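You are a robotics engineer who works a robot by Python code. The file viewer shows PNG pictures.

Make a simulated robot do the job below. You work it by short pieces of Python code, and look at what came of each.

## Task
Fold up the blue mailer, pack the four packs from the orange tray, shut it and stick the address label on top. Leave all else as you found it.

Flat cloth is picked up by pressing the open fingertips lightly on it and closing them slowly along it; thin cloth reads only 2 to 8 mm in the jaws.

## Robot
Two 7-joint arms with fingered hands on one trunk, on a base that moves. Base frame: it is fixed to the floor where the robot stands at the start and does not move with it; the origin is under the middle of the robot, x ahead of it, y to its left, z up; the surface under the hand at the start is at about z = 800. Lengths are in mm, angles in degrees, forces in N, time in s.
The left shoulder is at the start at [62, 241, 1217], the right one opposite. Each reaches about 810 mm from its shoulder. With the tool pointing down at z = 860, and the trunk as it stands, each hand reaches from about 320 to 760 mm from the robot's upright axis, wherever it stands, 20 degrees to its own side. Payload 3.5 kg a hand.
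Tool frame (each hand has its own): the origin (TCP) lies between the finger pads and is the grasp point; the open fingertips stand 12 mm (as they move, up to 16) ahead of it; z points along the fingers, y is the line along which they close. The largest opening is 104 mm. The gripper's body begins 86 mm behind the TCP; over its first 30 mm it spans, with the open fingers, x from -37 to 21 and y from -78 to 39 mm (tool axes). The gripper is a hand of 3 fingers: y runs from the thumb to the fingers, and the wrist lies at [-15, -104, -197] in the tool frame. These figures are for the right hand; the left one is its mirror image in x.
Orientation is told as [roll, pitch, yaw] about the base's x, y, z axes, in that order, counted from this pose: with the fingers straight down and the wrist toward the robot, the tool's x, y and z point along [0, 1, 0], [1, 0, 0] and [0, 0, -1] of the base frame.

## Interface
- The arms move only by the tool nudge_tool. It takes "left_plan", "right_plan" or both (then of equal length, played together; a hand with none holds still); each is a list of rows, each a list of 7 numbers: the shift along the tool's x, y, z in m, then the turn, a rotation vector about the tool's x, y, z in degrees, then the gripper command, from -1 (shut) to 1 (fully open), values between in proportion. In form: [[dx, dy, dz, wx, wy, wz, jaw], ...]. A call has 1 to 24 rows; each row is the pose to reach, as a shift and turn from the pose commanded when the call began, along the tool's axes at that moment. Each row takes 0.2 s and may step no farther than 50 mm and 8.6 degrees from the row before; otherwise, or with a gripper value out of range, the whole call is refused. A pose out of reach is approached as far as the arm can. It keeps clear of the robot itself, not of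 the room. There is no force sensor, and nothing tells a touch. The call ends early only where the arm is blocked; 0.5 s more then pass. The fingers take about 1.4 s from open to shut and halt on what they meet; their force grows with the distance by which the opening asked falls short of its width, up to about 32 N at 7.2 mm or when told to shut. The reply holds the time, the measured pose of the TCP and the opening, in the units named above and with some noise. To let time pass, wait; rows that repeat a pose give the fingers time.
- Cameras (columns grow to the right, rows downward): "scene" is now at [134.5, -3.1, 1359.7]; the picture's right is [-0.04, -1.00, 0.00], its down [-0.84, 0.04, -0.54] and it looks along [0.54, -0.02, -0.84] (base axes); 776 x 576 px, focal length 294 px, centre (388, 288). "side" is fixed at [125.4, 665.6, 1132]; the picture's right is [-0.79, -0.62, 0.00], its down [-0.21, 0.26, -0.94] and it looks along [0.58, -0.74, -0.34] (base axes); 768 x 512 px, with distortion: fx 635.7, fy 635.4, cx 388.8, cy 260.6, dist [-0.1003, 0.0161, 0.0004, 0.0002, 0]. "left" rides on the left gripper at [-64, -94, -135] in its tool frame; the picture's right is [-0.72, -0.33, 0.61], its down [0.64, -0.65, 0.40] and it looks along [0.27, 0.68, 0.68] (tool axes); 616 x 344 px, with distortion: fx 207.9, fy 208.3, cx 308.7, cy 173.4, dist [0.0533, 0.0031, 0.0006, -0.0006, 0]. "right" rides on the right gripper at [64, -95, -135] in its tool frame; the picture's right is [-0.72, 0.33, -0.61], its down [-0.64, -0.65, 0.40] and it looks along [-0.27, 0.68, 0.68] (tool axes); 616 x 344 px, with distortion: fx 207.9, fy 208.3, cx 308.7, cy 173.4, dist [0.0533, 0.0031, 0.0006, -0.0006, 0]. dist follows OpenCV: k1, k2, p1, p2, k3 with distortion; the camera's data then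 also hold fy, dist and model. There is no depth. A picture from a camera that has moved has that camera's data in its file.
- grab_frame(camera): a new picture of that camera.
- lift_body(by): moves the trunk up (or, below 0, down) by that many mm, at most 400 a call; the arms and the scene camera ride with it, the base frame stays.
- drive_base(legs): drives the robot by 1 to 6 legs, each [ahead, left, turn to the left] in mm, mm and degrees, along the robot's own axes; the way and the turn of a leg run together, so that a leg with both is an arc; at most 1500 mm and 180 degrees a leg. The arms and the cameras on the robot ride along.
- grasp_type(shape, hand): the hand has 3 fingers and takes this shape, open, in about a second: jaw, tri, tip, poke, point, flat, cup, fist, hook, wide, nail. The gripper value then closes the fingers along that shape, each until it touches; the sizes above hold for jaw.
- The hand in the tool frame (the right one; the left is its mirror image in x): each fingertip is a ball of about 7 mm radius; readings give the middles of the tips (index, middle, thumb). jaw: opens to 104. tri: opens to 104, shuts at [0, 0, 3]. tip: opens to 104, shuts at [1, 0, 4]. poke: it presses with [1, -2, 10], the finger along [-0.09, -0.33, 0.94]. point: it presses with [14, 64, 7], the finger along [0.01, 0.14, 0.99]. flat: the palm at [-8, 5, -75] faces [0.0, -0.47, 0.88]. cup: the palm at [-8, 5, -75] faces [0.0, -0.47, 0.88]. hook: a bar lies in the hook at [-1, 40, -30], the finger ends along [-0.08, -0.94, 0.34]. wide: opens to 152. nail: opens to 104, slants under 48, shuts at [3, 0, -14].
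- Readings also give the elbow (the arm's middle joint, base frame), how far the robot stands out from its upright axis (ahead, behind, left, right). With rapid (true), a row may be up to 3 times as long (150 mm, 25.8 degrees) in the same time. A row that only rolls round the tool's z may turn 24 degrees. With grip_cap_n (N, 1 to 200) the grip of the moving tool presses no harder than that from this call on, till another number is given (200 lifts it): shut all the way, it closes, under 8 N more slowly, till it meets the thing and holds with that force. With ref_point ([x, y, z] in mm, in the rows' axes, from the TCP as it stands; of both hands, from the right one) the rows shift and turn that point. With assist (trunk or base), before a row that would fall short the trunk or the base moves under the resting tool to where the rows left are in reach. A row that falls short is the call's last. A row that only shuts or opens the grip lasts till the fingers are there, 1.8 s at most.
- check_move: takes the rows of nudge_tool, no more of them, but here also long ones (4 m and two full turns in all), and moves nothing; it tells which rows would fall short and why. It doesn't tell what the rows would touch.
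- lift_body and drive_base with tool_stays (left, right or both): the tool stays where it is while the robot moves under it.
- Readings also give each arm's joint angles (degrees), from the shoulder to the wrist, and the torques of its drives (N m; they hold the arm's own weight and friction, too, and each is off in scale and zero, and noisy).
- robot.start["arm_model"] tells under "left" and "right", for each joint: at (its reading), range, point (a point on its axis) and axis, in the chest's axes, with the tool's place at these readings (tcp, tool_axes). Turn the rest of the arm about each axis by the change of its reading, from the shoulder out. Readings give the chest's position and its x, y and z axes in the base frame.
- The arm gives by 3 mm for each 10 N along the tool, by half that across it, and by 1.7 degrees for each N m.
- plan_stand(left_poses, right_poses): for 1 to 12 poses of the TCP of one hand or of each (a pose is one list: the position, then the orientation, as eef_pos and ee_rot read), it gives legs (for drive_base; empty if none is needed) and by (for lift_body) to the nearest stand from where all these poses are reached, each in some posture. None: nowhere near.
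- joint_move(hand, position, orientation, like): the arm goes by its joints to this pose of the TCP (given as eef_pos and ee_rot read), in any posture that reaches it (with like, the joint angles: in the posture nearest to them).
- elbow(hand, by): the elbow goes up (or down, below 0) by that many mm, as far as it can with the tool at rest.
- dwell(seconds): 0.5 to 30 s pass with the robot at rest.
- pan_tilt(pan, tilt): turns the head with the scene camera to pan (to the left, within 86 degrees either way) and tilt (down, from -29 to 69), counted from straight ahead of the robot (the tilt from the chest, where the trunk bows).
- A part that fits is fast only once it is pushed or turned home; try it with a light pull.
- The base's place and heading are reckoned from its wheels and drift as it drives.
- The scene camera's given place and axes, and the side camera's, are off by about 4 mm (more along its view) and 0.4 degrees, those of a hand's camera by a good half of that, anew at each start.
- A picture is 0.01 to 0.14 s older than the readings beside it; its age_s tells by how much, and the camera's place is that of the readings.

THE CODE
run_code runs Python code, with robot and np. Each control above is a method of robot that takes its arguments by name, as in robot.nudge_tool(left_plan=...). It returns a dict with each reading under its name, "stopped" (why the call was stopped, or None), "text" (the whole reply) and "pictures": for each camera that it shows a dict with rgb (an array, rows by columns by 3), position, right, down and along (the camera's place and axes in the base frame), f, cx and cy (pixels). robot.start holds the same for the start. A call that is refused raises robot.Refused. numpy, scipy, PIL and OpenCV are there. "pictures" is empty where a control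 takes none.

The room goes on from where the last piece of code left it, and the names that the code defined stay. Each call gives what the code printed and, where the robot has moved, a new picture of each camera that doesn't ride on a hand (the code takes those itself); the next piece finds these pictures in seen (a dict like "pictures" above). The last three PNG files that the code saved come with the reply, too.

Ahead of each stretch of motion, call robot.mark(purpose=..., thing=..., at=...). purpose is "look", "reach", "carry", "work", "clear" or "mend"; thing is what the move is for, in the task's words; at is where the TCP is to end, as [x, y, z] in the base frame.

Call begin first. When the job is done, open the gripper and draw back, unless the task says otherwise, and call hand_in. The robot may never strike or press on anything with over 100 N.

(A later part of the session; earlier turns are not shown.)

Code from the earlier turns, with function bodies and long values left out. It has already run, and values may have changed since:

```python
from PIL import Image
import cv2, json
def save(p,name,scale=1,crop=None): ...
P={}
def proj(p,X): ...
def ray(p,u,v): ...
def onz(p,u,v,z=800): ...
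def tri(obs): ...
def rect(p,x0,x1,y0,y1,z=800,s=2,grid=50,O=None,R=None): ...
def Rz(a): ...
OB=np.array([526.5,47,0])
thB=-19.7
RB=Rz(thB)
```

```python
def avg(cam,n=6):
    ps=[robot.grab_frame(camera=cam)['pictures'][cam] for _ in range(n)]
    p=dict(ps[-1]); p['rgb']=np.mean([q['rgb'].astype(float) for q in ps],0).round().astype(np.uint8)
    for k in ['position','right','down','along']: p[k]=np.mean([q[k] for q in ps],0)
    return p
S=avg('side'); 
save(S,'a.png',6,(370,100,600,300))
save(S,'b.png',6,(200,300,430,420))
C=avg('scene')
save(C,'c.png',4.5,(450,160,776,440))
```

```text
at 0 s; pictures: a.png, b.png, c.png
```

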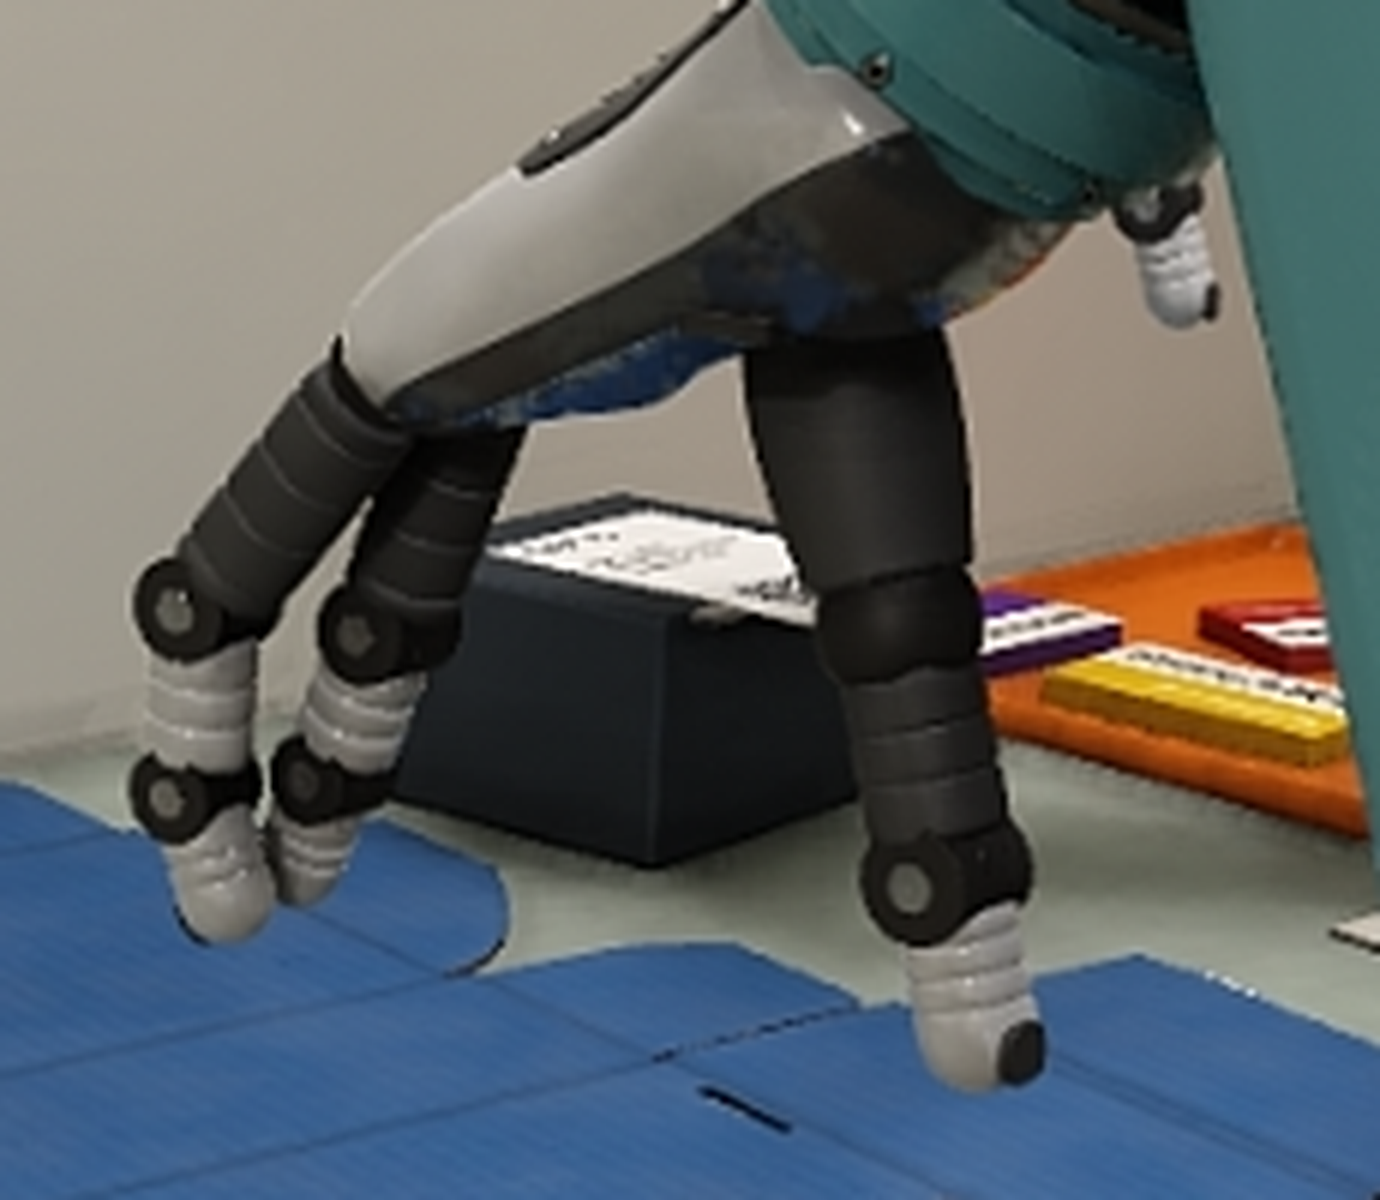

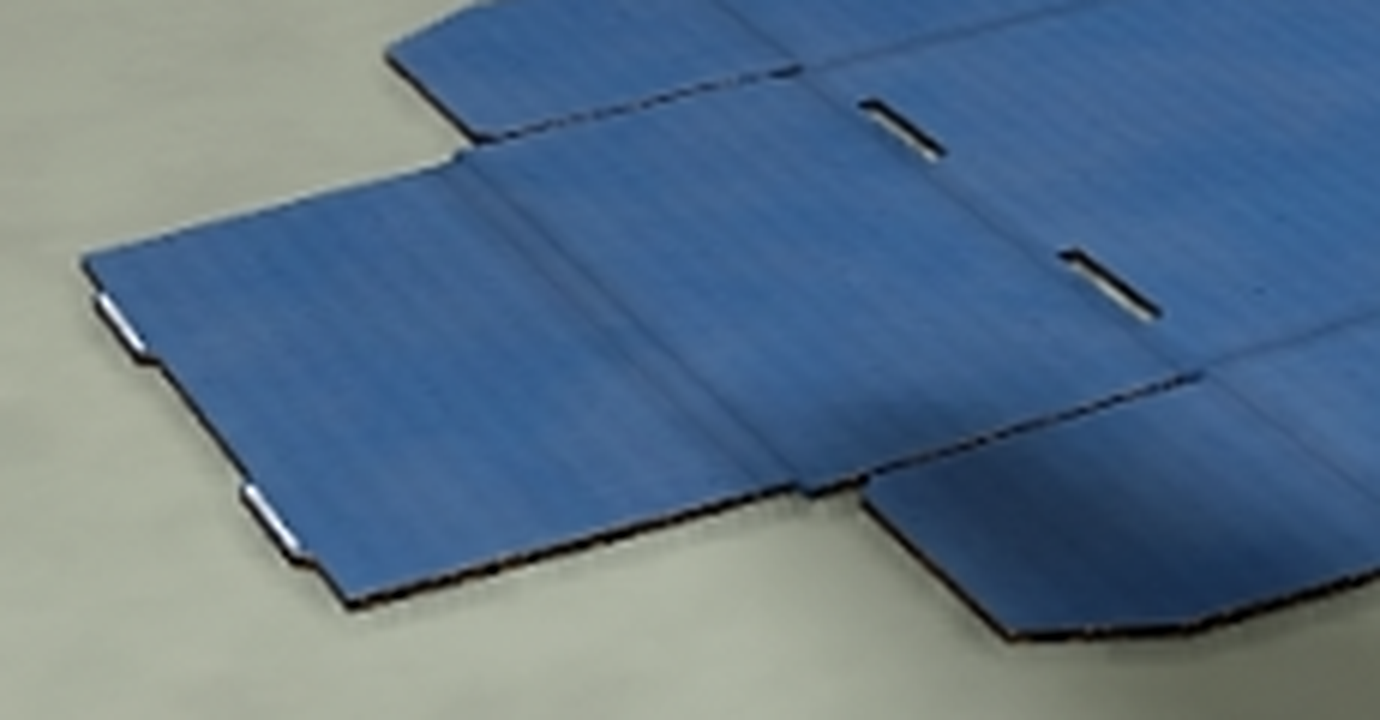

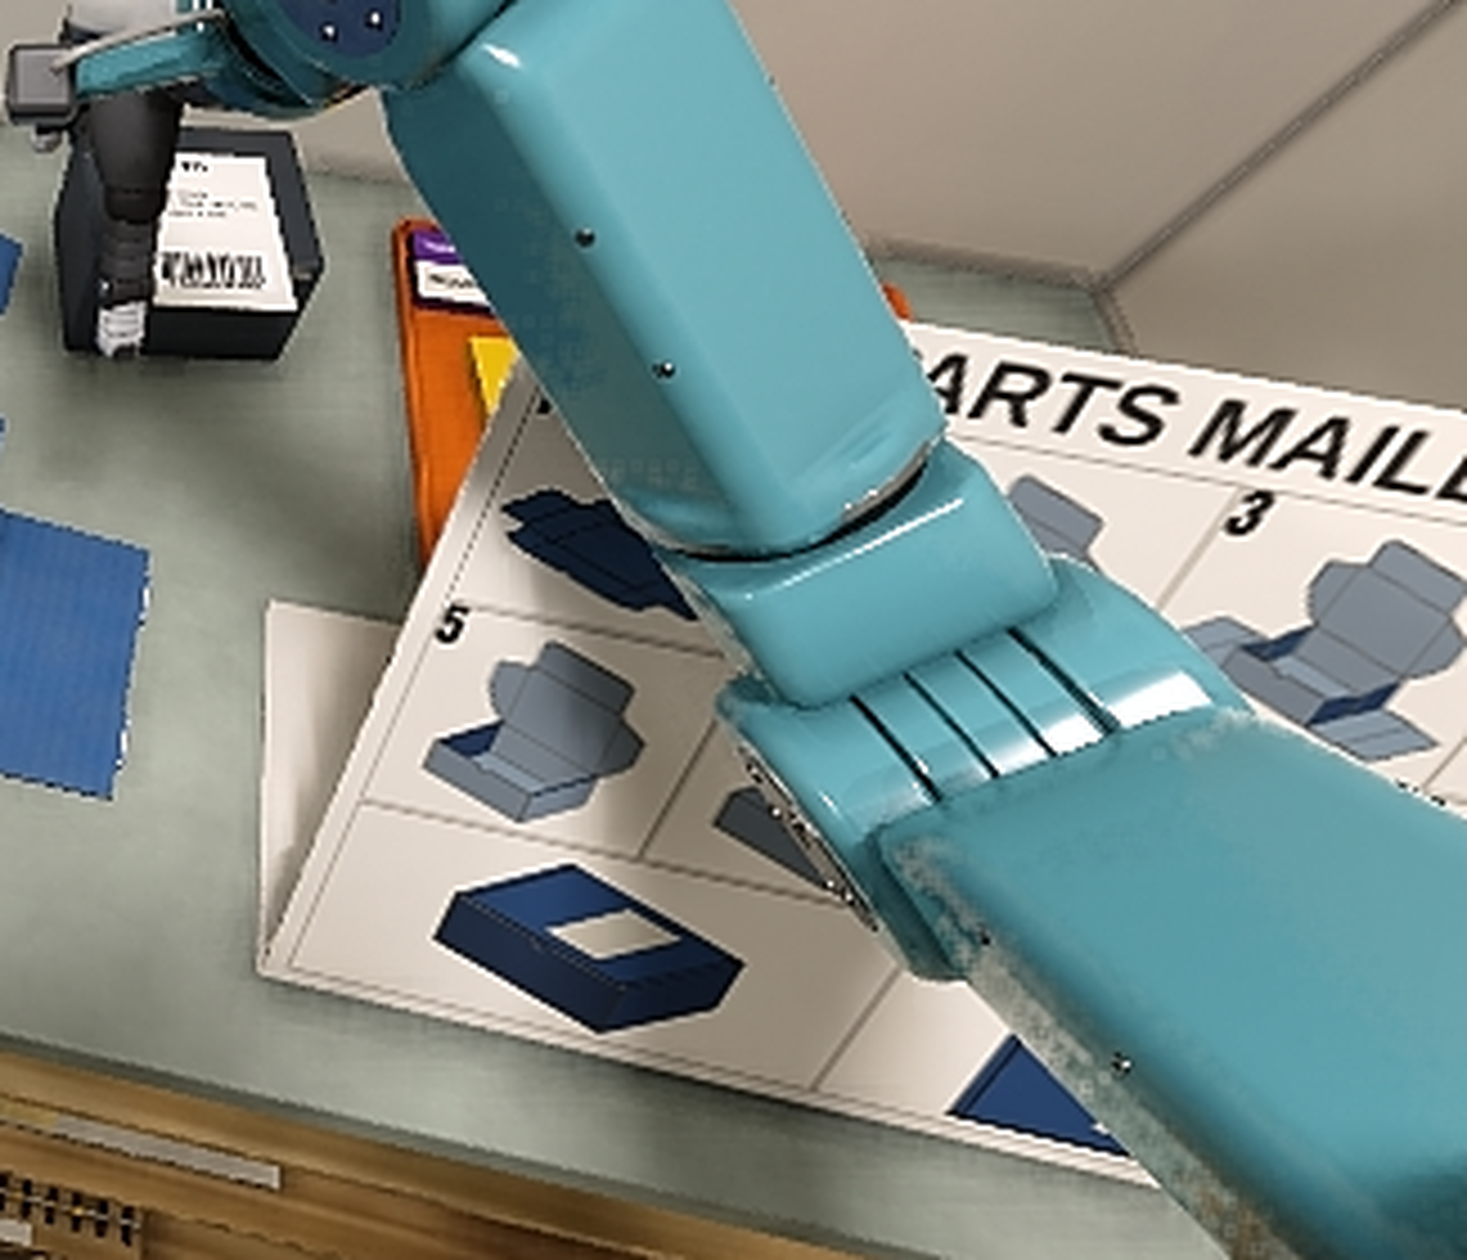

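```python
from scipy.spatial.transform import Rotation as Rot, Slerp
from scipy.optimize import least_squares
AM=robot.start['arm_model']
R0=np.array([[0,1,0],[1,0,0],[0,0,-1.]]).T   # columns = tool axes
def rpy2R(r): return Rot.from_euler('xyz',r,degrees=True).as_matrix()@R0
def R2rpy(R): return Rot.from_matrix(R@R0.T).as_euler('xyz',degrees=True)
def rodr(ax,a):
    K=np.array([[0,-ax[2],ax[1]],[ax[2],0,-ax[0]],[-ax[1],ax[0],0]]);return np.eye(3)+np.sin(a)*K+(1-np.cos(a))*K@K
AMN={h:dict(at=np.array(AM[h]['at']),pt=np.array(AM[h]['point']),ax=np.array([np.array(a)/np.linalg.norm(a) for a in AM[h]['axis']]),tcp=np.array(AM[h]['tcp']),T=np.array(AM[h]['tool_axes']).T,rg=np.array(AM[h]['range'])) for h in AM}
def fk(h,q,ch):
    m=AMN[h];R=np.eye(3);t=np.zeros(3);pts=[]
    for i in range(7):
        pts.append(R@m['pt'][i]+t)
        Ri=rodr(m['ax'][i],np.radians(q[i]-m['at'][i]));ti=m['pt'][i]-Ri@m['pt'][i]
        t=R@ti+t;R=R@Ri
    cp,cR=ch
    return cR@(R@m['tcp']+t)+cp, cR@R@m['T'], np.array(pts)@cR.T+cp
def chest(r): return np.array(r['chest position']),np.array(r['chest axes']).T
def ik(h,p,R,ch,q0,w=0.02):
    m=AMN[h];lo=m['rg'][:,0]+2;hi=m['rg'][:,1]-2
    def f(q):
        P_,R_,_=fk(h,q,ch)
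        return np.r_[P_-p,Rot.from_matrix(R_@R.T).as_rotvec()*300,w*(q-q0)]
    s=least_squares(f,np.clip(q0,lo+.01,hi-.01),bounds=(lo,hi),max_nfev=60)
    return s.x,np.linalg.norm(s.fun[:3]),np.degrees(np.linalg.norm(s.fun[3:6])/300)
st=robot.start
for h in ['left','right']:
    p,R,pts=fk(h,st[h+'_joint angles'],chest(st));print(p,R2rpy(R));print(((pts-p)@R).round())
# reach survey in a robot-aligned frame
def Rb(yaw=0,tilt=0,lean=0):
    # yaw about z; tilt>0: fingers swing toward tool +y (wrist sinks behind); lean: about tool y
    return Rz(yaw)@Rot.from_euler('y',-tilt,degrees=True).as_matrix()@Rot.from_euler('x',lean,degrees=True).as_matrix()@R0
for dz in [0,100,200]:
    ch=(np.array([10,0,1220+dz]),np.eye(3)) if dz else chest(st)
    print('dz',dz)
    for name,p,R in [('front',[370,0,810],Rb(0,0)),('front t20',[370,0,810],Rb(0,20)),('front t45',[410,0,850],Rb(0,45)),('mid',[520,0,810],Rb(0,0)),('mid y90',[520,-60,810],Rb(90,0)),('side y90',[520,-270,810],Rb(90,0)),('side y90t30',[520,-270,810],Rb(90,30)),('in y90 t-30',[520,-60,860],Rb(90,-30)),('back',[680,-100,810],Rb(90,0)),('back0',[680,-100,810],Rb(0,0)),('lid top',[600,-100,1100],Rb(0,0))]:
        q,e,er=ik('right',np.array(p,float),R,ch,np.array(st['right_joint angles']))
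        print(' ',name,q.round(),round(e,1),round(er,1),fk('right',q,ch)[2][3].round())
```

```text
[396.61139136 212.50917746 952.14854987] [-0.00832143  0.04387934 -0.08875267]
[[ -40. -335. -265.]
 [  27. -335. -265.]
 [  59. -320. -182.]
 [ 126. -256.   10.]
 [  92. -191.  -47.]
 [  15. -104. -197.]
 [  15.  -71. -153.]]
[ 537.5001553  -170.01955497  988.49973724] [-0.02173205  0.08207602  0.08558491]
[[  -3. -476. -229.]
 [ -70. -476. -229.]
 [-108. -419. -169.]
 [-181. -266.  -40.]
 [-132. -198.  -81.]
 [ -15. -104. -197.]
 [ -15.  -71. -153.]]
dz 0
  front [ 26.  11. -66. 113. -12. -96.  64.] 0.0 0.0 [ 173. -270.  937.]
  front t20 [ 23.  14. -77. 112. -37. -89.  76.] 0.0 0.0 [ 152. -289.  932.]
  front t45 [ 31.  15. -90. 105. -58. -89.  91.] 0.0 0.0 [ 183. -293.  945.]
  mid [ 41.   3. -55.  84.  -1. -80.  55.] 0.0 0.0 [ 245. -235.  976.]
  mid y90 [ 47.   8. -33.  64.  60. -80. -67.] 0.0 0.0 [ 275. -269. 1004.]
  side y90 [ 45.  25. -17.  58.  67. -92. -88.] 0.0 0.0 [ 256. -361. 1018.]
  side y90t30 [  60.   23.  -17.   12.   90.  -97. -121.] 8.4 1.2 [ 302. -352. 1070.]
  in y90 t-30 [ 61.   2. -50.  62.  45. -95. -47.] 0.0 0.0 [ 318. -227. 1056.]
  back [ 74.   1. -53.  11.  89. -65. -94.] 57.3 7.6 [ 348. -222. 1119.]
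  back0 [ 61.  -1. -43.  36.  14. -51.  32.] 0.0 0.0 [ 320. -216. 1061.]
  lid top [  73.    9.  -36.   88.   25. -106.   37.] 0.0 0.0 [ 347. -271. 1118.]
dz 100
  front [ 18.   9. -65.  90. -14. -74.  69.] 0.0 0.0 [ 134. -260. 1036.]
  front t20 [ 17.  11. -79.  87. -39. -72.  90.] 0.0 0.0 [ 124. -273. 1034.]
  front t45 [ 24.   9. -92.  76. -60. -80. 111.] 0.0 0.0 [ 150. -260. 1042.]
  mid [ 36.  -4. -56.  53.  -4. -55.  58.] 0.0 0.0 [ 217. -196. 1086.]
  mid y90 [ 54.  -4. -38.  12.  73. -60. -98.] 11.3 1.4 [ 285. -202. 1160.]
  side y90 [  54.   16.  -44.   11.   88.  -71. -115.] 17.5 2.3 [ 281. -306. 1163.]
  side y90t30 [  48.   22.  -39.   11.  112.  -83. -127.] 59.7 8.4 [ 256. -338. 1144.]
  in y90 t-30 [ 61. -15. -46.  12.  42. -68. -68.] 4.1 0.6 [ 290. -144. 1197.]
  back [ 60.   1. -60.  11.  96. -53. -99.] 108.7 12.8 [ 300. -221. 1184.]
  back0 [ 55.  -7. -44.  11.  13. -27.  34.] 51.5 3.5 [ 285. -182. 1167.]
  lid top [ 58.  10. -40.  80.  21. -90.  37.] 0.0 0.0 [ 297. -273. 1180.]
dz 200
  front [ 17.   2. -66.  62. -22. -54.  78.] 0.0 0.0 [ 128. -223. 1134.]
  front t20 [ 19.   2. -86.  55. -45. -60. 112.] 0.0 0.0 [ 130. -220. 1135.]
  front t45 [  23.  -10. -107.   28.  -56.  -74.  142.] 0.1 0.0 [ 134. -159. 1147.]
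  mid [ 41. -16. -68.  11.  -7. -27.  75.] 23.5 1.2 [ 221. -130. 1213.]
  mid y90 [  47.   -3.  -56.   11.   93.  -48. -104.] 55.5 6.0 [ 259. -202. 1225.]
  side y90 [  46.   15.  -49.   11.   95.  -59. -120.] 58.7 7.1 [ 257. -298. 1228.]
  side y90t30 [  42.   21.  -58.   11.  132.  -72. -135.] 102.1 13.8 [ 237. -327. 1216.]
  in y90 t-30 [ 53. -12. -66.  11.  58. -53. -68.] 37.8 4.5 [ 269. -152. 1256.]
  back [  54.    1.  -67.   11.  104.  -44. -105.] 150.9 15.6 [ 280. -220. 1251.]
  back0 [ 48.  -6. -51.  11.   6. -19.  46.] 105.4 4.9 [ 263. -188. 1234.]
  lid top [ 49.  10. -43.  74.  16. -77.  38.] 0.0 0.0 [ 271. -273. 1240.]
at 0 s; pictures: none, as the robot has not moved
```

```python
save(C,'a.png',6,(220,400,450,500))
L=avg('left'); save(L,'b.png',2.4)
for z in [0,150,300]: print(z,onz(C,283,463,z).round(),onz(C,385,446,z).round(), onz(L,575,330,z).round(), onz(L,135,338,z).round())
print(proj(L,[[201,413,0],[186,321,300]]))
```

```text
0 [201. 412.   0.] [242.   4.   0.] [213.  64.   0.] [1293. 2990.    0.]
150 [193. 367. 150.] [230.   4. 150.] [225.  76. 150.] [1157. 2598.  150.]
300 [186. 321. 300.] [219.   3. 300.] [238.  88. 300.] [1020. 2206.  300.]
[[462.8257349  378.07807247]
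 [489.51897639 403.80734586]]
at 0 s; pictures: a.png, b.png
```

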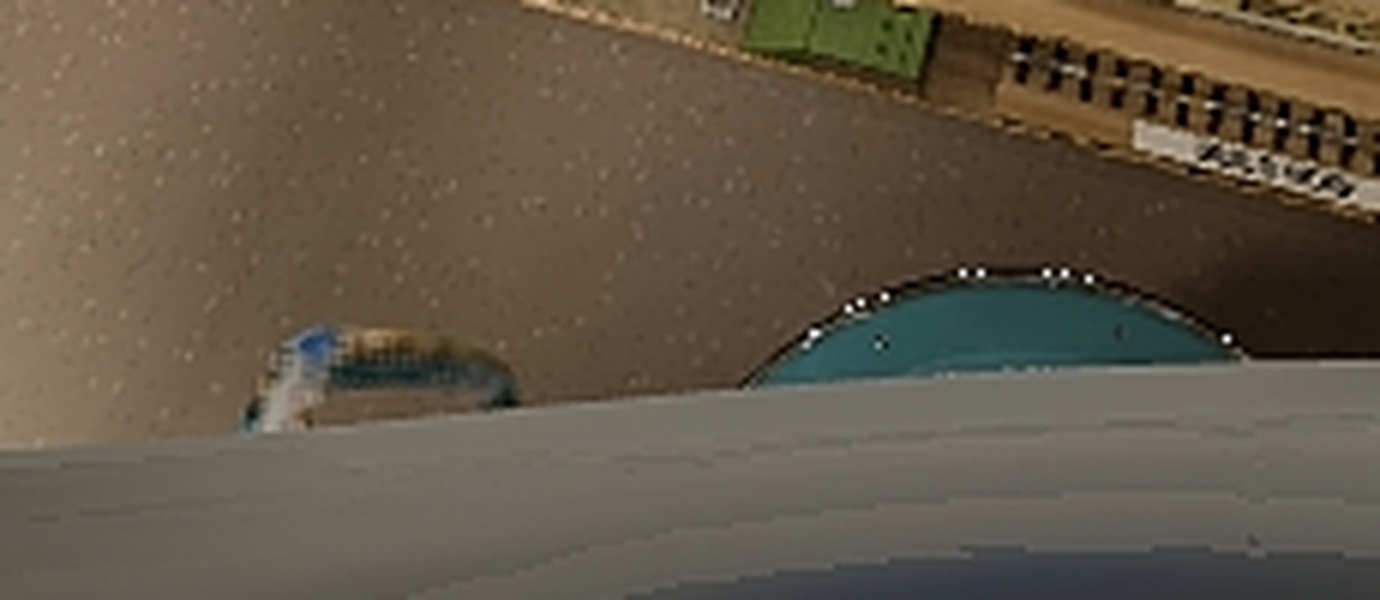

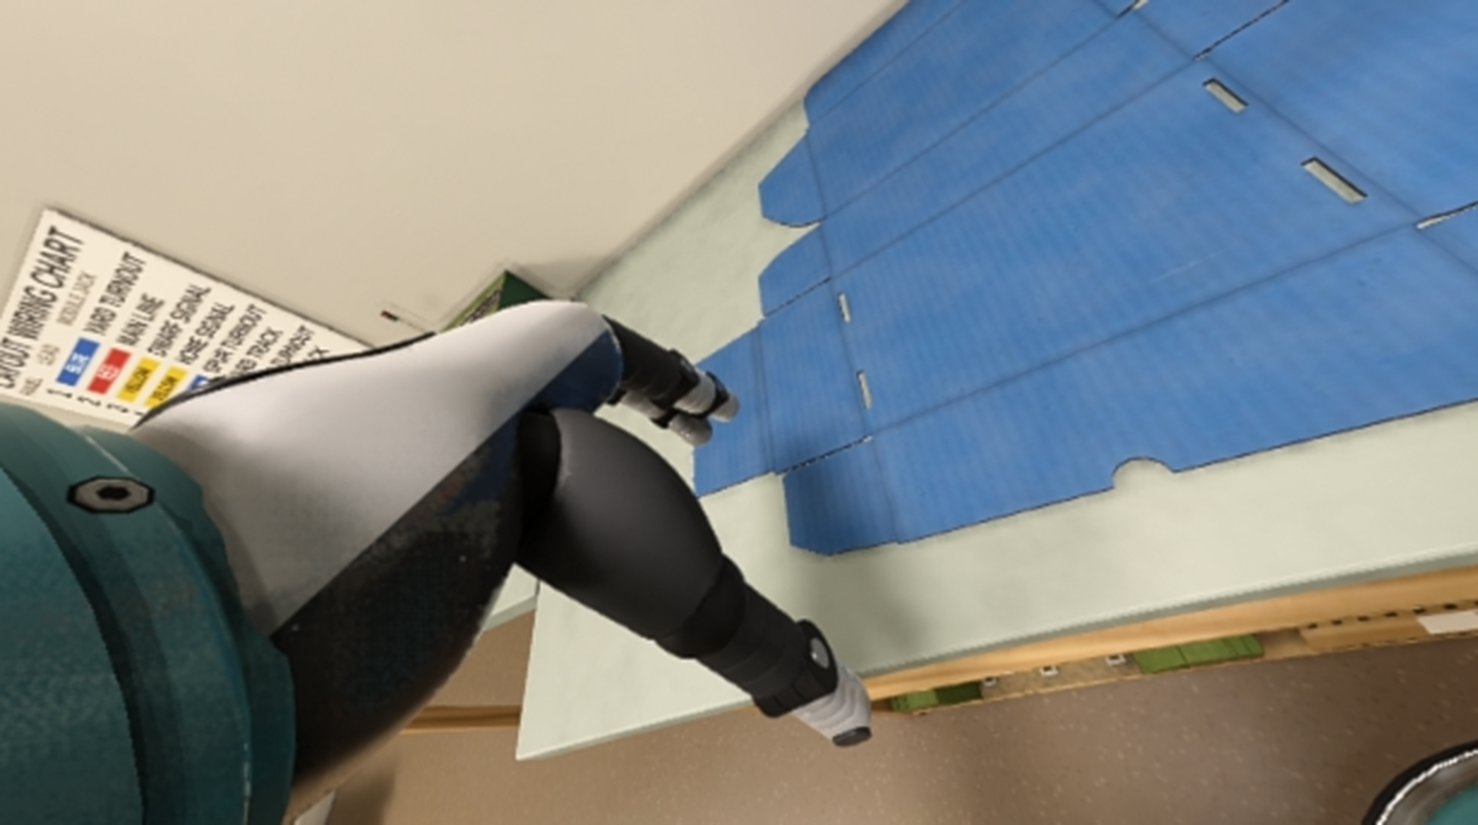

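```python
def show(r,keys=('t','stopped','robot x, y, heading','chest position','left_eef_pos','left_ee_rot','right_eef_pos','right_ee_rot','left_grip_width','right_grip_width')):
    print({k:r.get(k) for k in keys})
robot.mark(purpose='reach',thing='blue mailer',at=[522,-131,990])
r=robot.drive_base(legs=[[38,219.6,-19.6]]); show(r); print(r['text'][:300])
robot.mark(purpose='look',thing='folding sheet, orange tray and address label',at=r['right_eef_pos'])
r=robot.pan_tilt(pan=-40,tilt=50); LAST=r
C1=avg('scene',3); save(C1,'a.png',2)
```

```text
{'t': 2.0, 'stopped': None, 'robot x, y, heading': [81.2, 208.5, -20.1], 'chest position': [116.0, 194.2, 1219.3], 'left_eef_pos': [521.0, 271.2, 953.1], 'left_ee_rot': [0.0, 0.0, -20.2], 'right_eef_pos': [522.3, -137.0, 989.0], 'right_ee_rot': [-0.1, 0.0, -20.2], 'left_grip_width': 103.9, 'right_grip_width': 103.6}
t: 2.0
left_eef_pos: [521.0, 271.2, 953.1]
left_ee_rot: [0.0, 0.0, -20.2]
left_grip_width: 103.9
left_shape: jaw
left_fingertips: [[-5.7, 57.8, 3.0], [11.6, 58.3, 3.6], [0.2, -58.4, 2.3]]
left_joint angles: [17.0, 20.4, -13.0, 142.8, 12.6, -111.1, 25.7]
left_joint torques: [4.57, 2.07, 2.4, 4.18, -0
at 3 s; pictures: scene, side, a.png
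```

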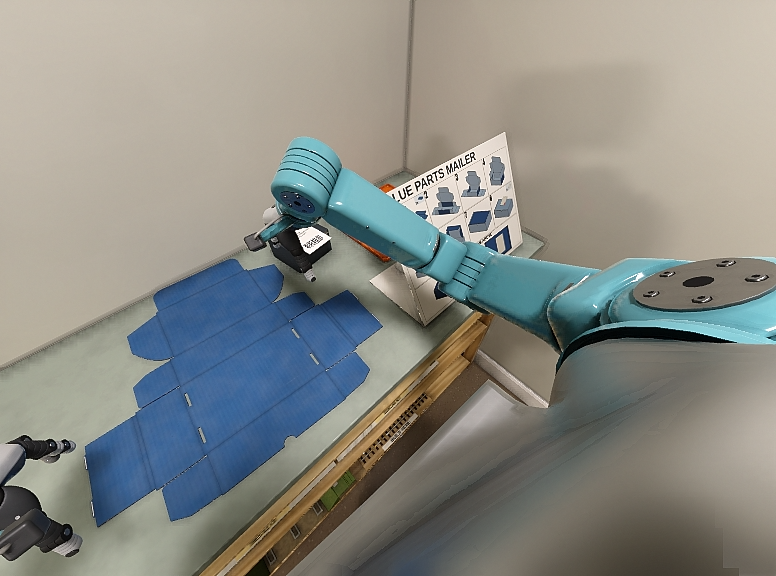

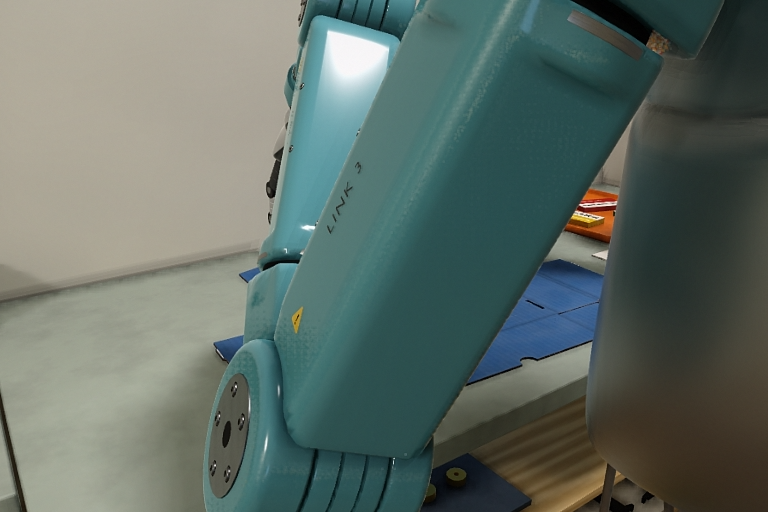

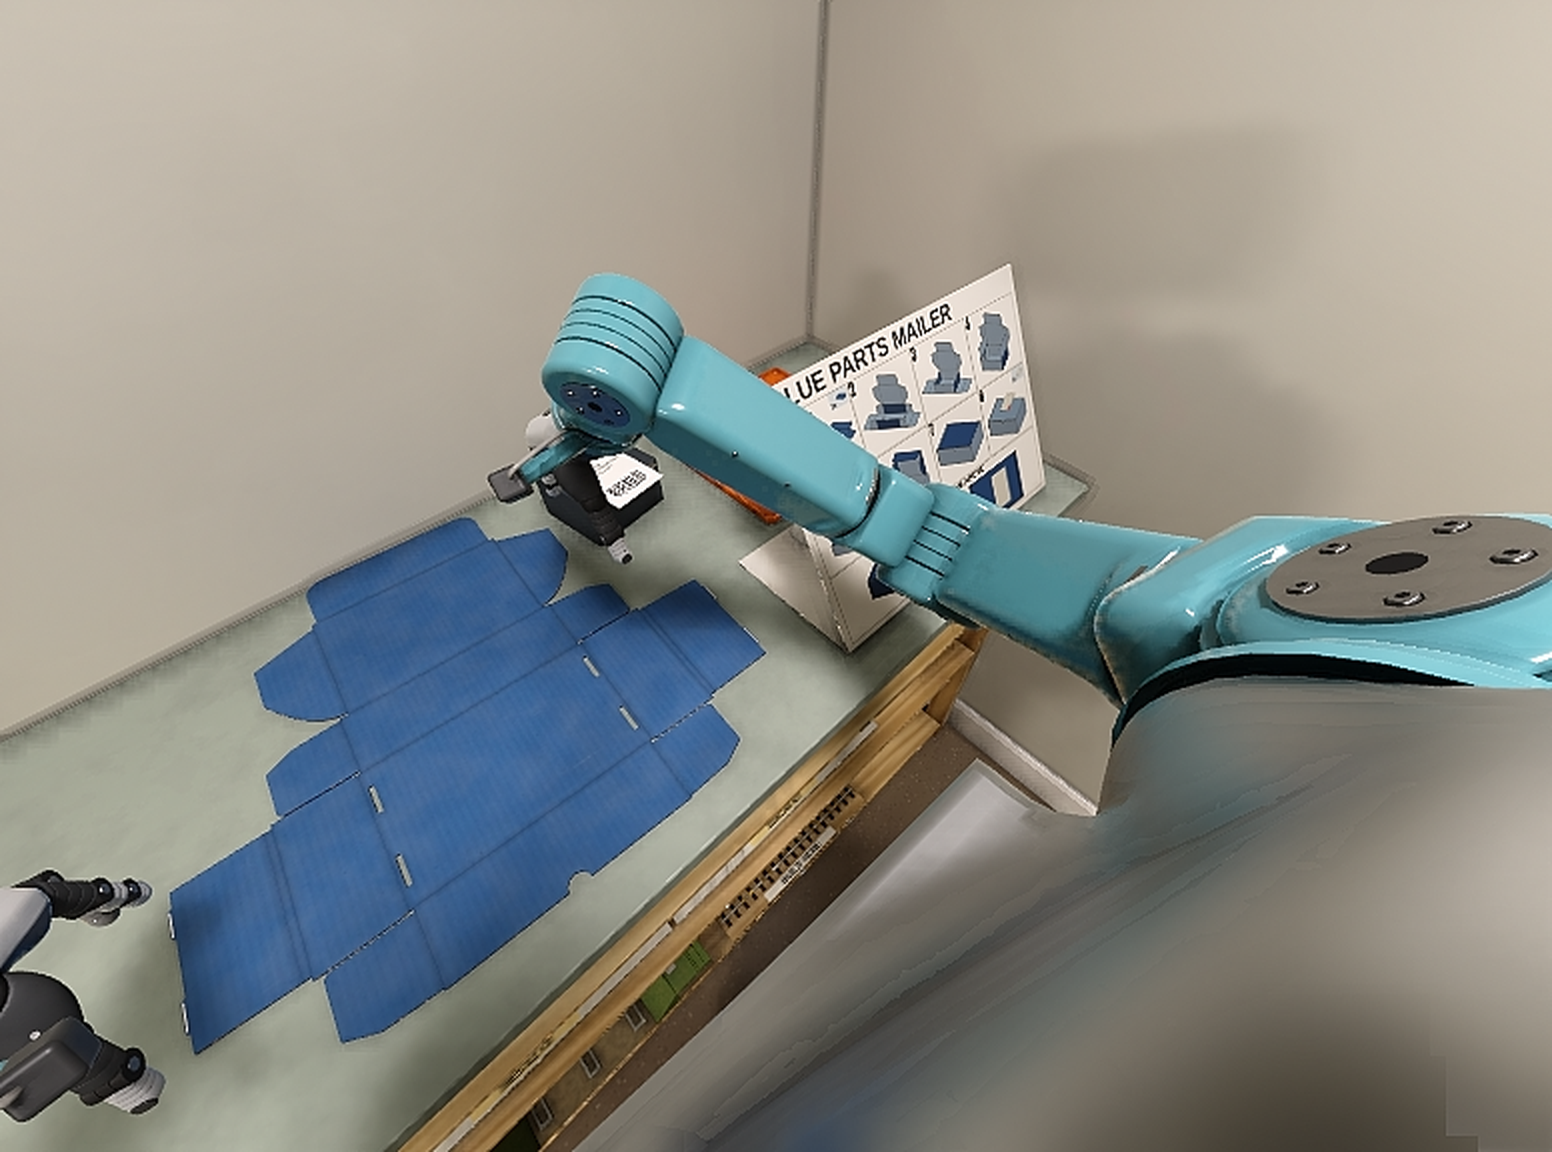

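```python
save(C1,'a.png',8,(380,120,540,280))
save(rect(C1,-220,400,-320,320,z=802,s=2.2,O=OB,R=RB),'b.png')
def toB(X): return RB.T@(np.asarray(X,float)-OB)
def fromB(x): return RB@np.asarray(x,float)+OB
# sheet plane
a=onz(C1,424,326,800); b=onz(C1,522.5,243,800); c=onz(C1,370,281,800)
print(toB(a),toB(b),toB(c))
print('start',toB(onz(C,507.5,375.5,800)),toB(onz(C,510,294,800)))
# top right corner: same lateral as b
e=(b-a)/np.linalg.norm(b-a); o,d=ray(C1,505,132); t=((b-o)@e)/(d@e); tr=o+t*d; print('top right',toB(tr),'top left',toB(tr-(b-a)))
print(proj(C,tr-(b-a)), proj(C,tr-(b-a)*0.6))
print(C1['position'],C['position'])
```

```text
[-132.34523168 -348.86068991  800.        ] [-116.80636791 -767.22471124  800.        ] [  55.06933658 -339.76768662  800.        ]
start [-129.61713696 -348.64634995  800.        ] [  57.91206913 -338.66738152  800.        ]
top right [  34.21233402 -761.6155792  1061.77827294] top left [  18.67347026 -343.25155787 1061.77827294]
[[575.59683494 220.48585128]] [[707.71319386 243.71890018]]
[ 174.8  119.4 1369. ] [ 134.5   -3.1 1359.7]
at 3 s; pictures: a.png, b.png
```

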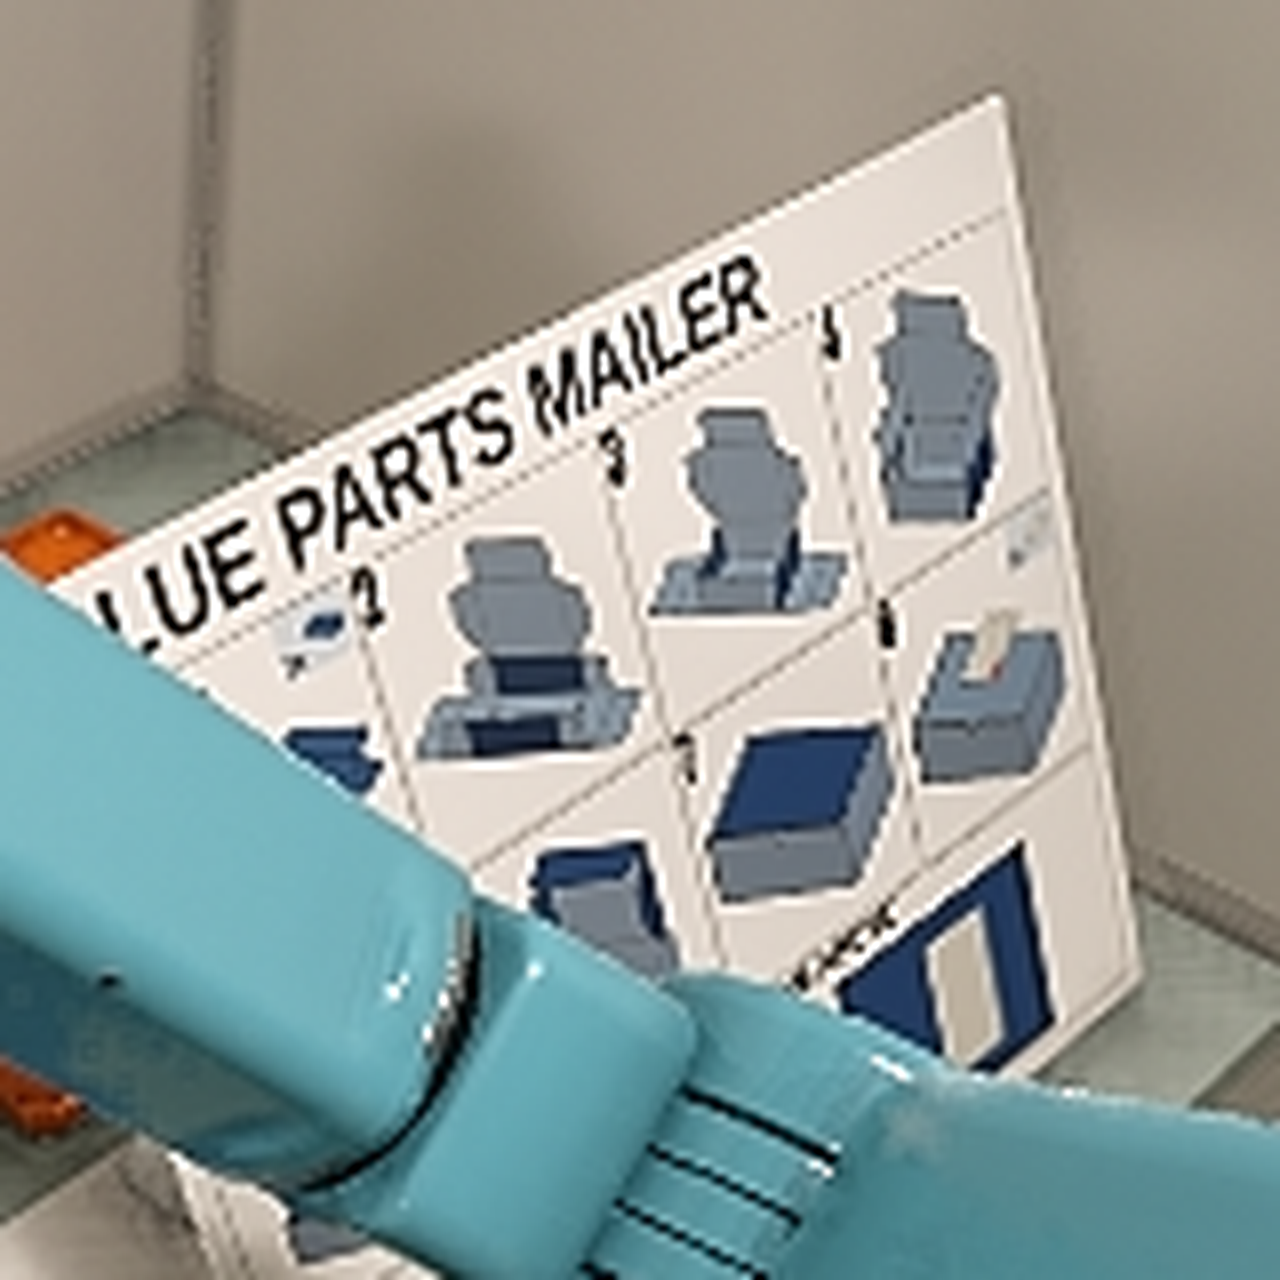

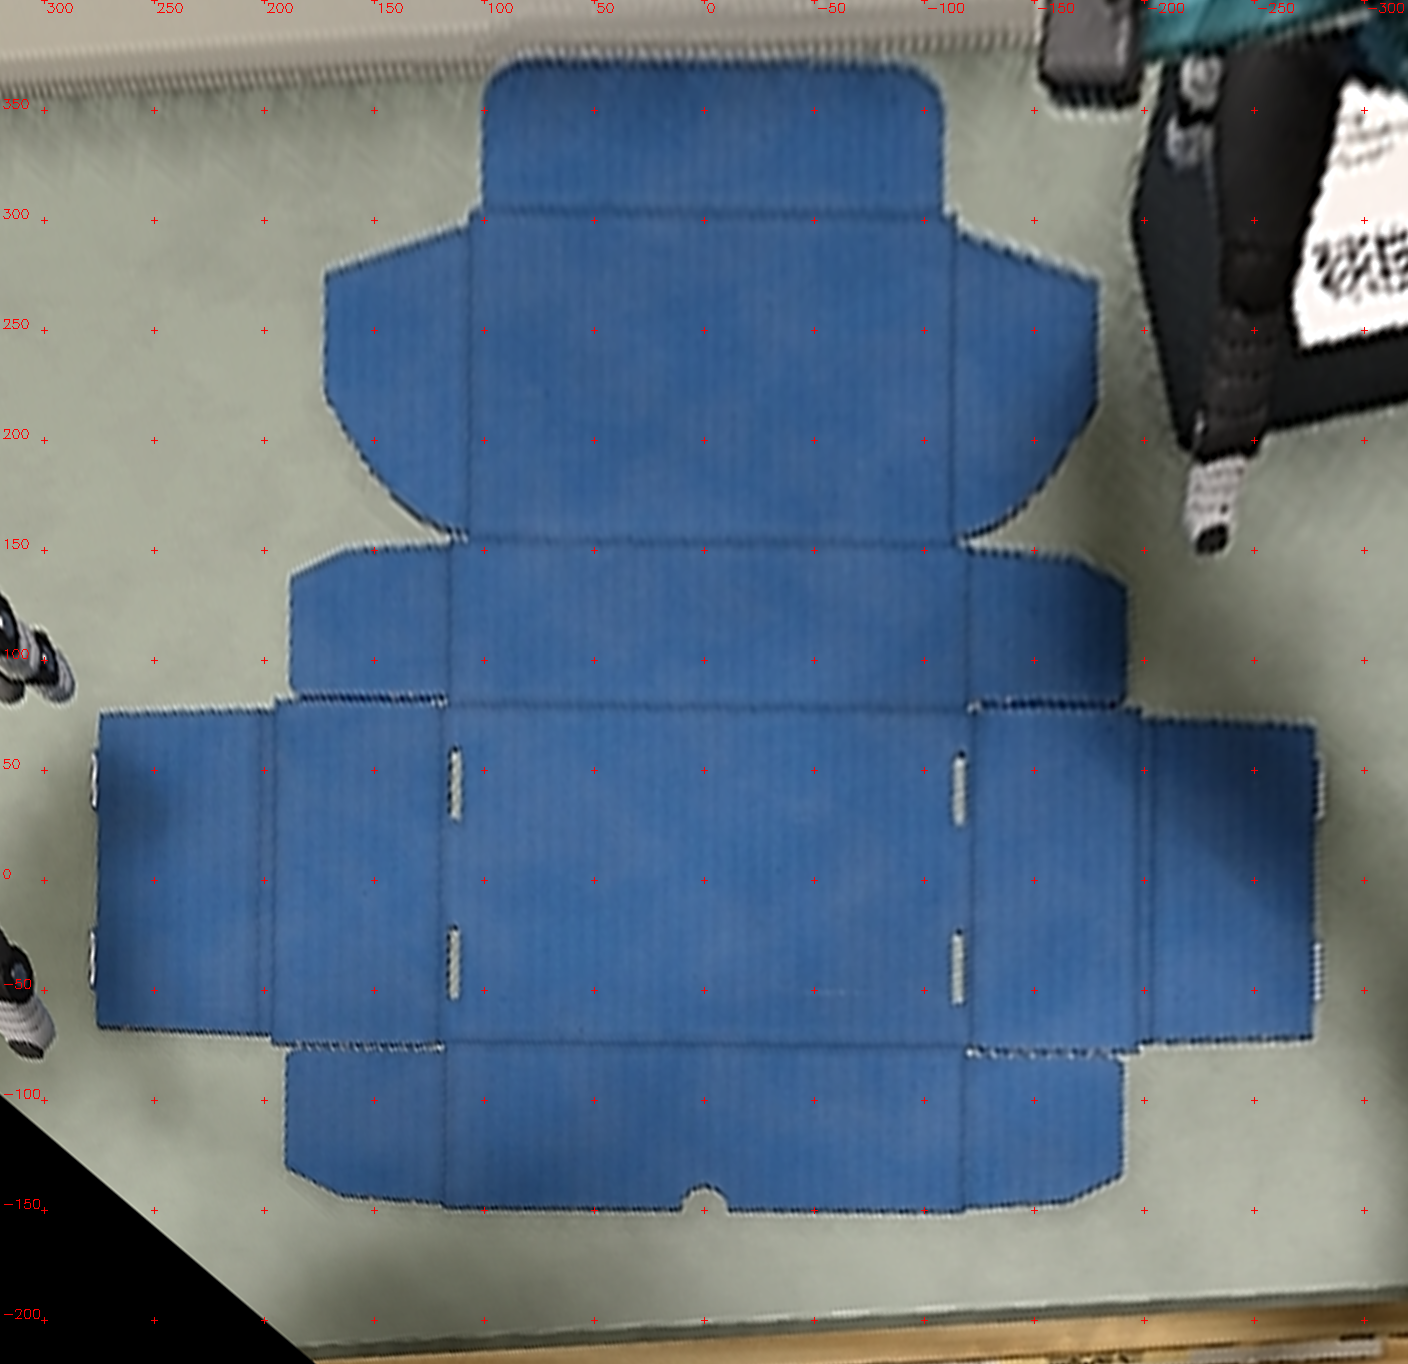

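```python
def read(n=5):
    rs=[robot.grab_frame(camera='left') for _ in range(n)]
    out={}
    for k in rs[0]:
        if k in('stopped','text','pictures') or isinstance(rs[0][k],str): continue
        out[k]=np.mean([np.array(r[k],float) for r in rs],0)
    for h in ['left','right']:
        out[h+'_R']=Rot.from_matrix([rpy2R(r[h+'_ee_rot']) for r in rs]).mean().as_matrix()
    return out
rd=read(8); print({k:np.round(v,1).tolist() for k,v in rd.items() if not k.endswith('_R')})
# hand geometry from start pictures (left hand)
p0=np.array(st['left_eef_pos']);Rl=rpy2R(st['left_ee_rot'])
def ontoolx(pic,u,v,x):
    o,d=ray(pic,u,v);o=Rl.T@(o-p0);d=Rl.T@d;return o+d*(x-o[0])/d[0]
for n,(u,v),x in [('m mcp',(365,385),14),('m pip',(200,610),13),('m dip',(195,795),12),('m tip',(225,895),11.6),('i mcp',(460,420),-8),('i pip',(390,630),-7),('i dip',(335,780),-6),('i tip',(310,865),-5.7),('t cmc',(845,330),0),('t mcp',(900,620),0),('t ip',(945,885),0),('t tip',(975,1035),0),('nail',(1022,1052),0),('back',(560,150),10),('palm',(640,390),5)]:
    print(n,ontoolx(S,370+u/6-.5,100+v/6-.5,x).round())
def rectplane(p,o,ex,ey,w,h,s):
    X,Y=np.meshgrid(np.arange(0,w,1/s),np.arange(0,h,1/s));pts=o+X.ravel()[:,None]*ex+Y.ravel()[:,None]*ey
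    uv=proj(p,pts).astype(np.float32)
    return cv2.remap(np.ascontiguousarray(p['rgb']),uv[:,0].reshape(X.shape),uv[:,1].reshape(X.shape),cv2.INTER_CUBIC)
tl=tr-(b-a); ey=(a-tl)/np.linalg.norm(a-tl)
save(np.vstack([rectplane(C1,tl,e,ey,420,305,2.3),rectplane(C,tl,e,ey,420,305,2.3)]),'a.png')
```

```text
Traceback (most recent call last):
  File "code9", line 11, in <module>
    rd=read(8); print({k:np.round(v,1).tolist() for k,v in rd.items() if not k.endswith('_R')})
  File "code9", line 9, in read
    out[h+'_R']=Rot.from_matrix([rpy2R(r[h+'_ee_rot']) for r in rs]).mean().as_matrix()
                                       ~^^^^^^^^^^^^^
KeyError: 'left_ee_rot'
at 3 s; pictures: none, as the robot has not moved
```

```python
r=robot.grab_frame(camera='left'); print([k for k in r]); print(r['text'])
r=robot.check_move(left_plan=[[0,0,0,0,0,0,1]]); print(r)
print(LAST['text'])
print([m for m in dir(robot) if not m.startswith('_')])
```

```text
['stopped', 'text', 'taken', 'pictures']
taken
{'stopped': None, 'text': 'every row is in reach\nleft fingertips at the last pose, as now bent (base frame): [[574.0, 246.0, 949.0], [581.0, 261.0, 948.0], [466.0, 292.0, 950.0]]', 'every row is in reach': '', 'left fingertips at the last pose, as now bent (base frame)': [[574.0, 246.0, 949.0], [581.0, 261.0, 948.0], [466.0, 292.0, 950.0]], 'pictures': {}}
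t: 3.4
left_eef_pos: [521.1, 271.4, 953.2]
left_ee_rot: [0.0, 0.0, -20.2]
left_grip_width: 103.9
left_shape: jaw
left_fingertips: [[-5.7, 57.8, 3.0], [11.6, 58.3, 3.6], [0.2, -58.4, 2.3]]
left_joint angles: [17.0, 20.4, -13.0, 142.8, 12.6, -111.1, 25.7]
left_joint torques: [4.94, 2.3, 2.42, 4.17, -0.21, 0.69, 0.04]
left_elbow: [326.9, 478.3, 943.8]
right_eef_pos: [522.3, -136.8, 989.0]
right_ee_rot: [-0.1, 0.0, -20.2]
right_grip_width: 103.6
right_shape: jaw
right_fingertips: [[6.0, 57.4, 3.1], [-11.4, 58.7, 3.9], [0.0, -59.8, 1.7]]
right_joint angles: [49.9, 24.6, -33.7, 110.9, 24.4, -101.1, 39.1]
right_joint torques: [11.52, 1.86, 3.46, 2.64, -0.24, 0.51, 0.1]
right_elbow: [208.1, -216.7, 1027.9]
trunk travel left (down, up): [-314.0, 440.0]
robot x, y, heading: [81.5, 209.0, -20.1]
stands out: [613.0, 240.0, 404.0, 423.0]
chest position: [116.1, 194.3, 1219.3]
chest axes: [[0.9319, -0.3435, -0.1166], [0.3458, 0.9383, 0.0], [0.1094, -0.0403, 0.9932]]
head pan, tilt: [-39.9, 50.1]
['Refused', 'start']
at 3 s; pictures: scene, side
```

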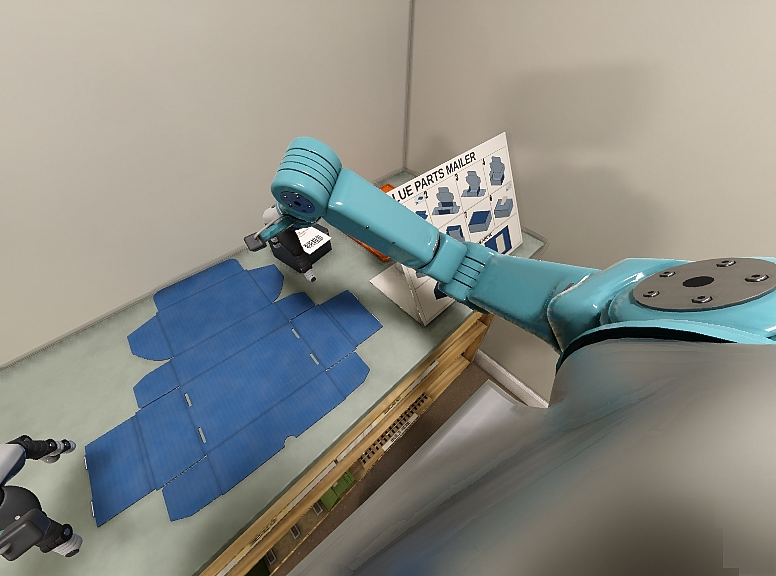

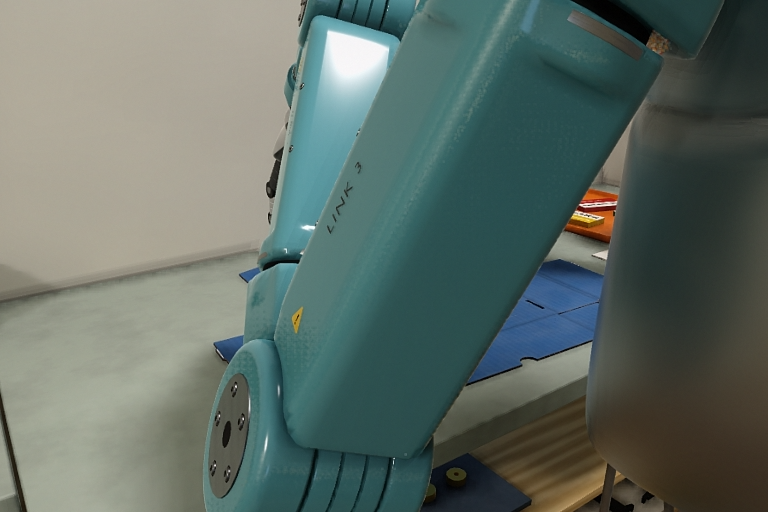

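```python
p0=np.array(st['left_eef_pos']);Rl=rpy2R(st['left_ee_rot'])
def ontoolx(pic,u,v,x):
    o,d=ray(pic,u,v);o=Rl.T@(o-p0);d=Rl.T@d;return o+d*(x-o[0])/d[0]
for n,(u,v),x in [('m mcp',(365,385),14),('m pip',(200,610),13),('m dip',(195,795),12),('m tip',(225,895),11.6),('i mcp',(460,420),-8),('i pip',(390,630),-7),('i dip',(335,780),-6),('i tip',(310,865),-5.7),('t cmc',(845,330),0),('t mcp',(900,620),0),('t ip',(945,885),0),('t tip',(975,1035),0),('nail',(1022,1052),0),('back',(560,150),10),('palm',(640,390),5)]:
    print(n,ontoolx(S,370+u/6-.5,100+v/6-.5,x).round())
def rectplane(p,o,ex,ey,w,h,s):
    X,Y=np.meshgrid(np.arange(0,w,1/s),np.arange(0,h,1/s));pts=o+X.ravel()[:,None]*ex+Y.ravel()[:,None]*ey
    uv=proj(p,pts).astype(np.float32)
    return cv2.remap(np.ascontiguousarray(p['rgb']),uv[:,0].reshape(X.shape),uv[:,1].reshape(X.shape),cv2.INTER_CUBIC)
tl=tr-(b-a); ey=(a-tl)/np.linalg.norm(a-tl)
save(np.vstack([rectplane(C1,tl,e,ey,420,305,2.3),rectplane(C,tl,e,ey,420,305,2.3)]),'a.png')
save(C1,'b.png',8,(0,420,130,576))
save(L,'c.png',6,(230,120,400,330))
```

```text
m mcp [ 14.  30. -77.]
m pip [ 13.  60. -39.]
m dip [ 12.  62. -10.]
m tip [12. 56.  5.]
i mcp [ -8.  29. -68.]
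i pip [ -7.  40. -35.]
i dip [ -6.  48. -10.]
i tip [-6. 53.  4.]
t cmc [  0. -37. -90.]
t mcp [  0. -48. -52.]
t ip [  0. -57. -17.]
t tip [  0. -63.   4.]
nail [  0. -70.   5.]
back [  10.    2. -111.]
palm [  5.  -9. -79.]
at 3 s; pictures: a.png, b.png, c.png
```

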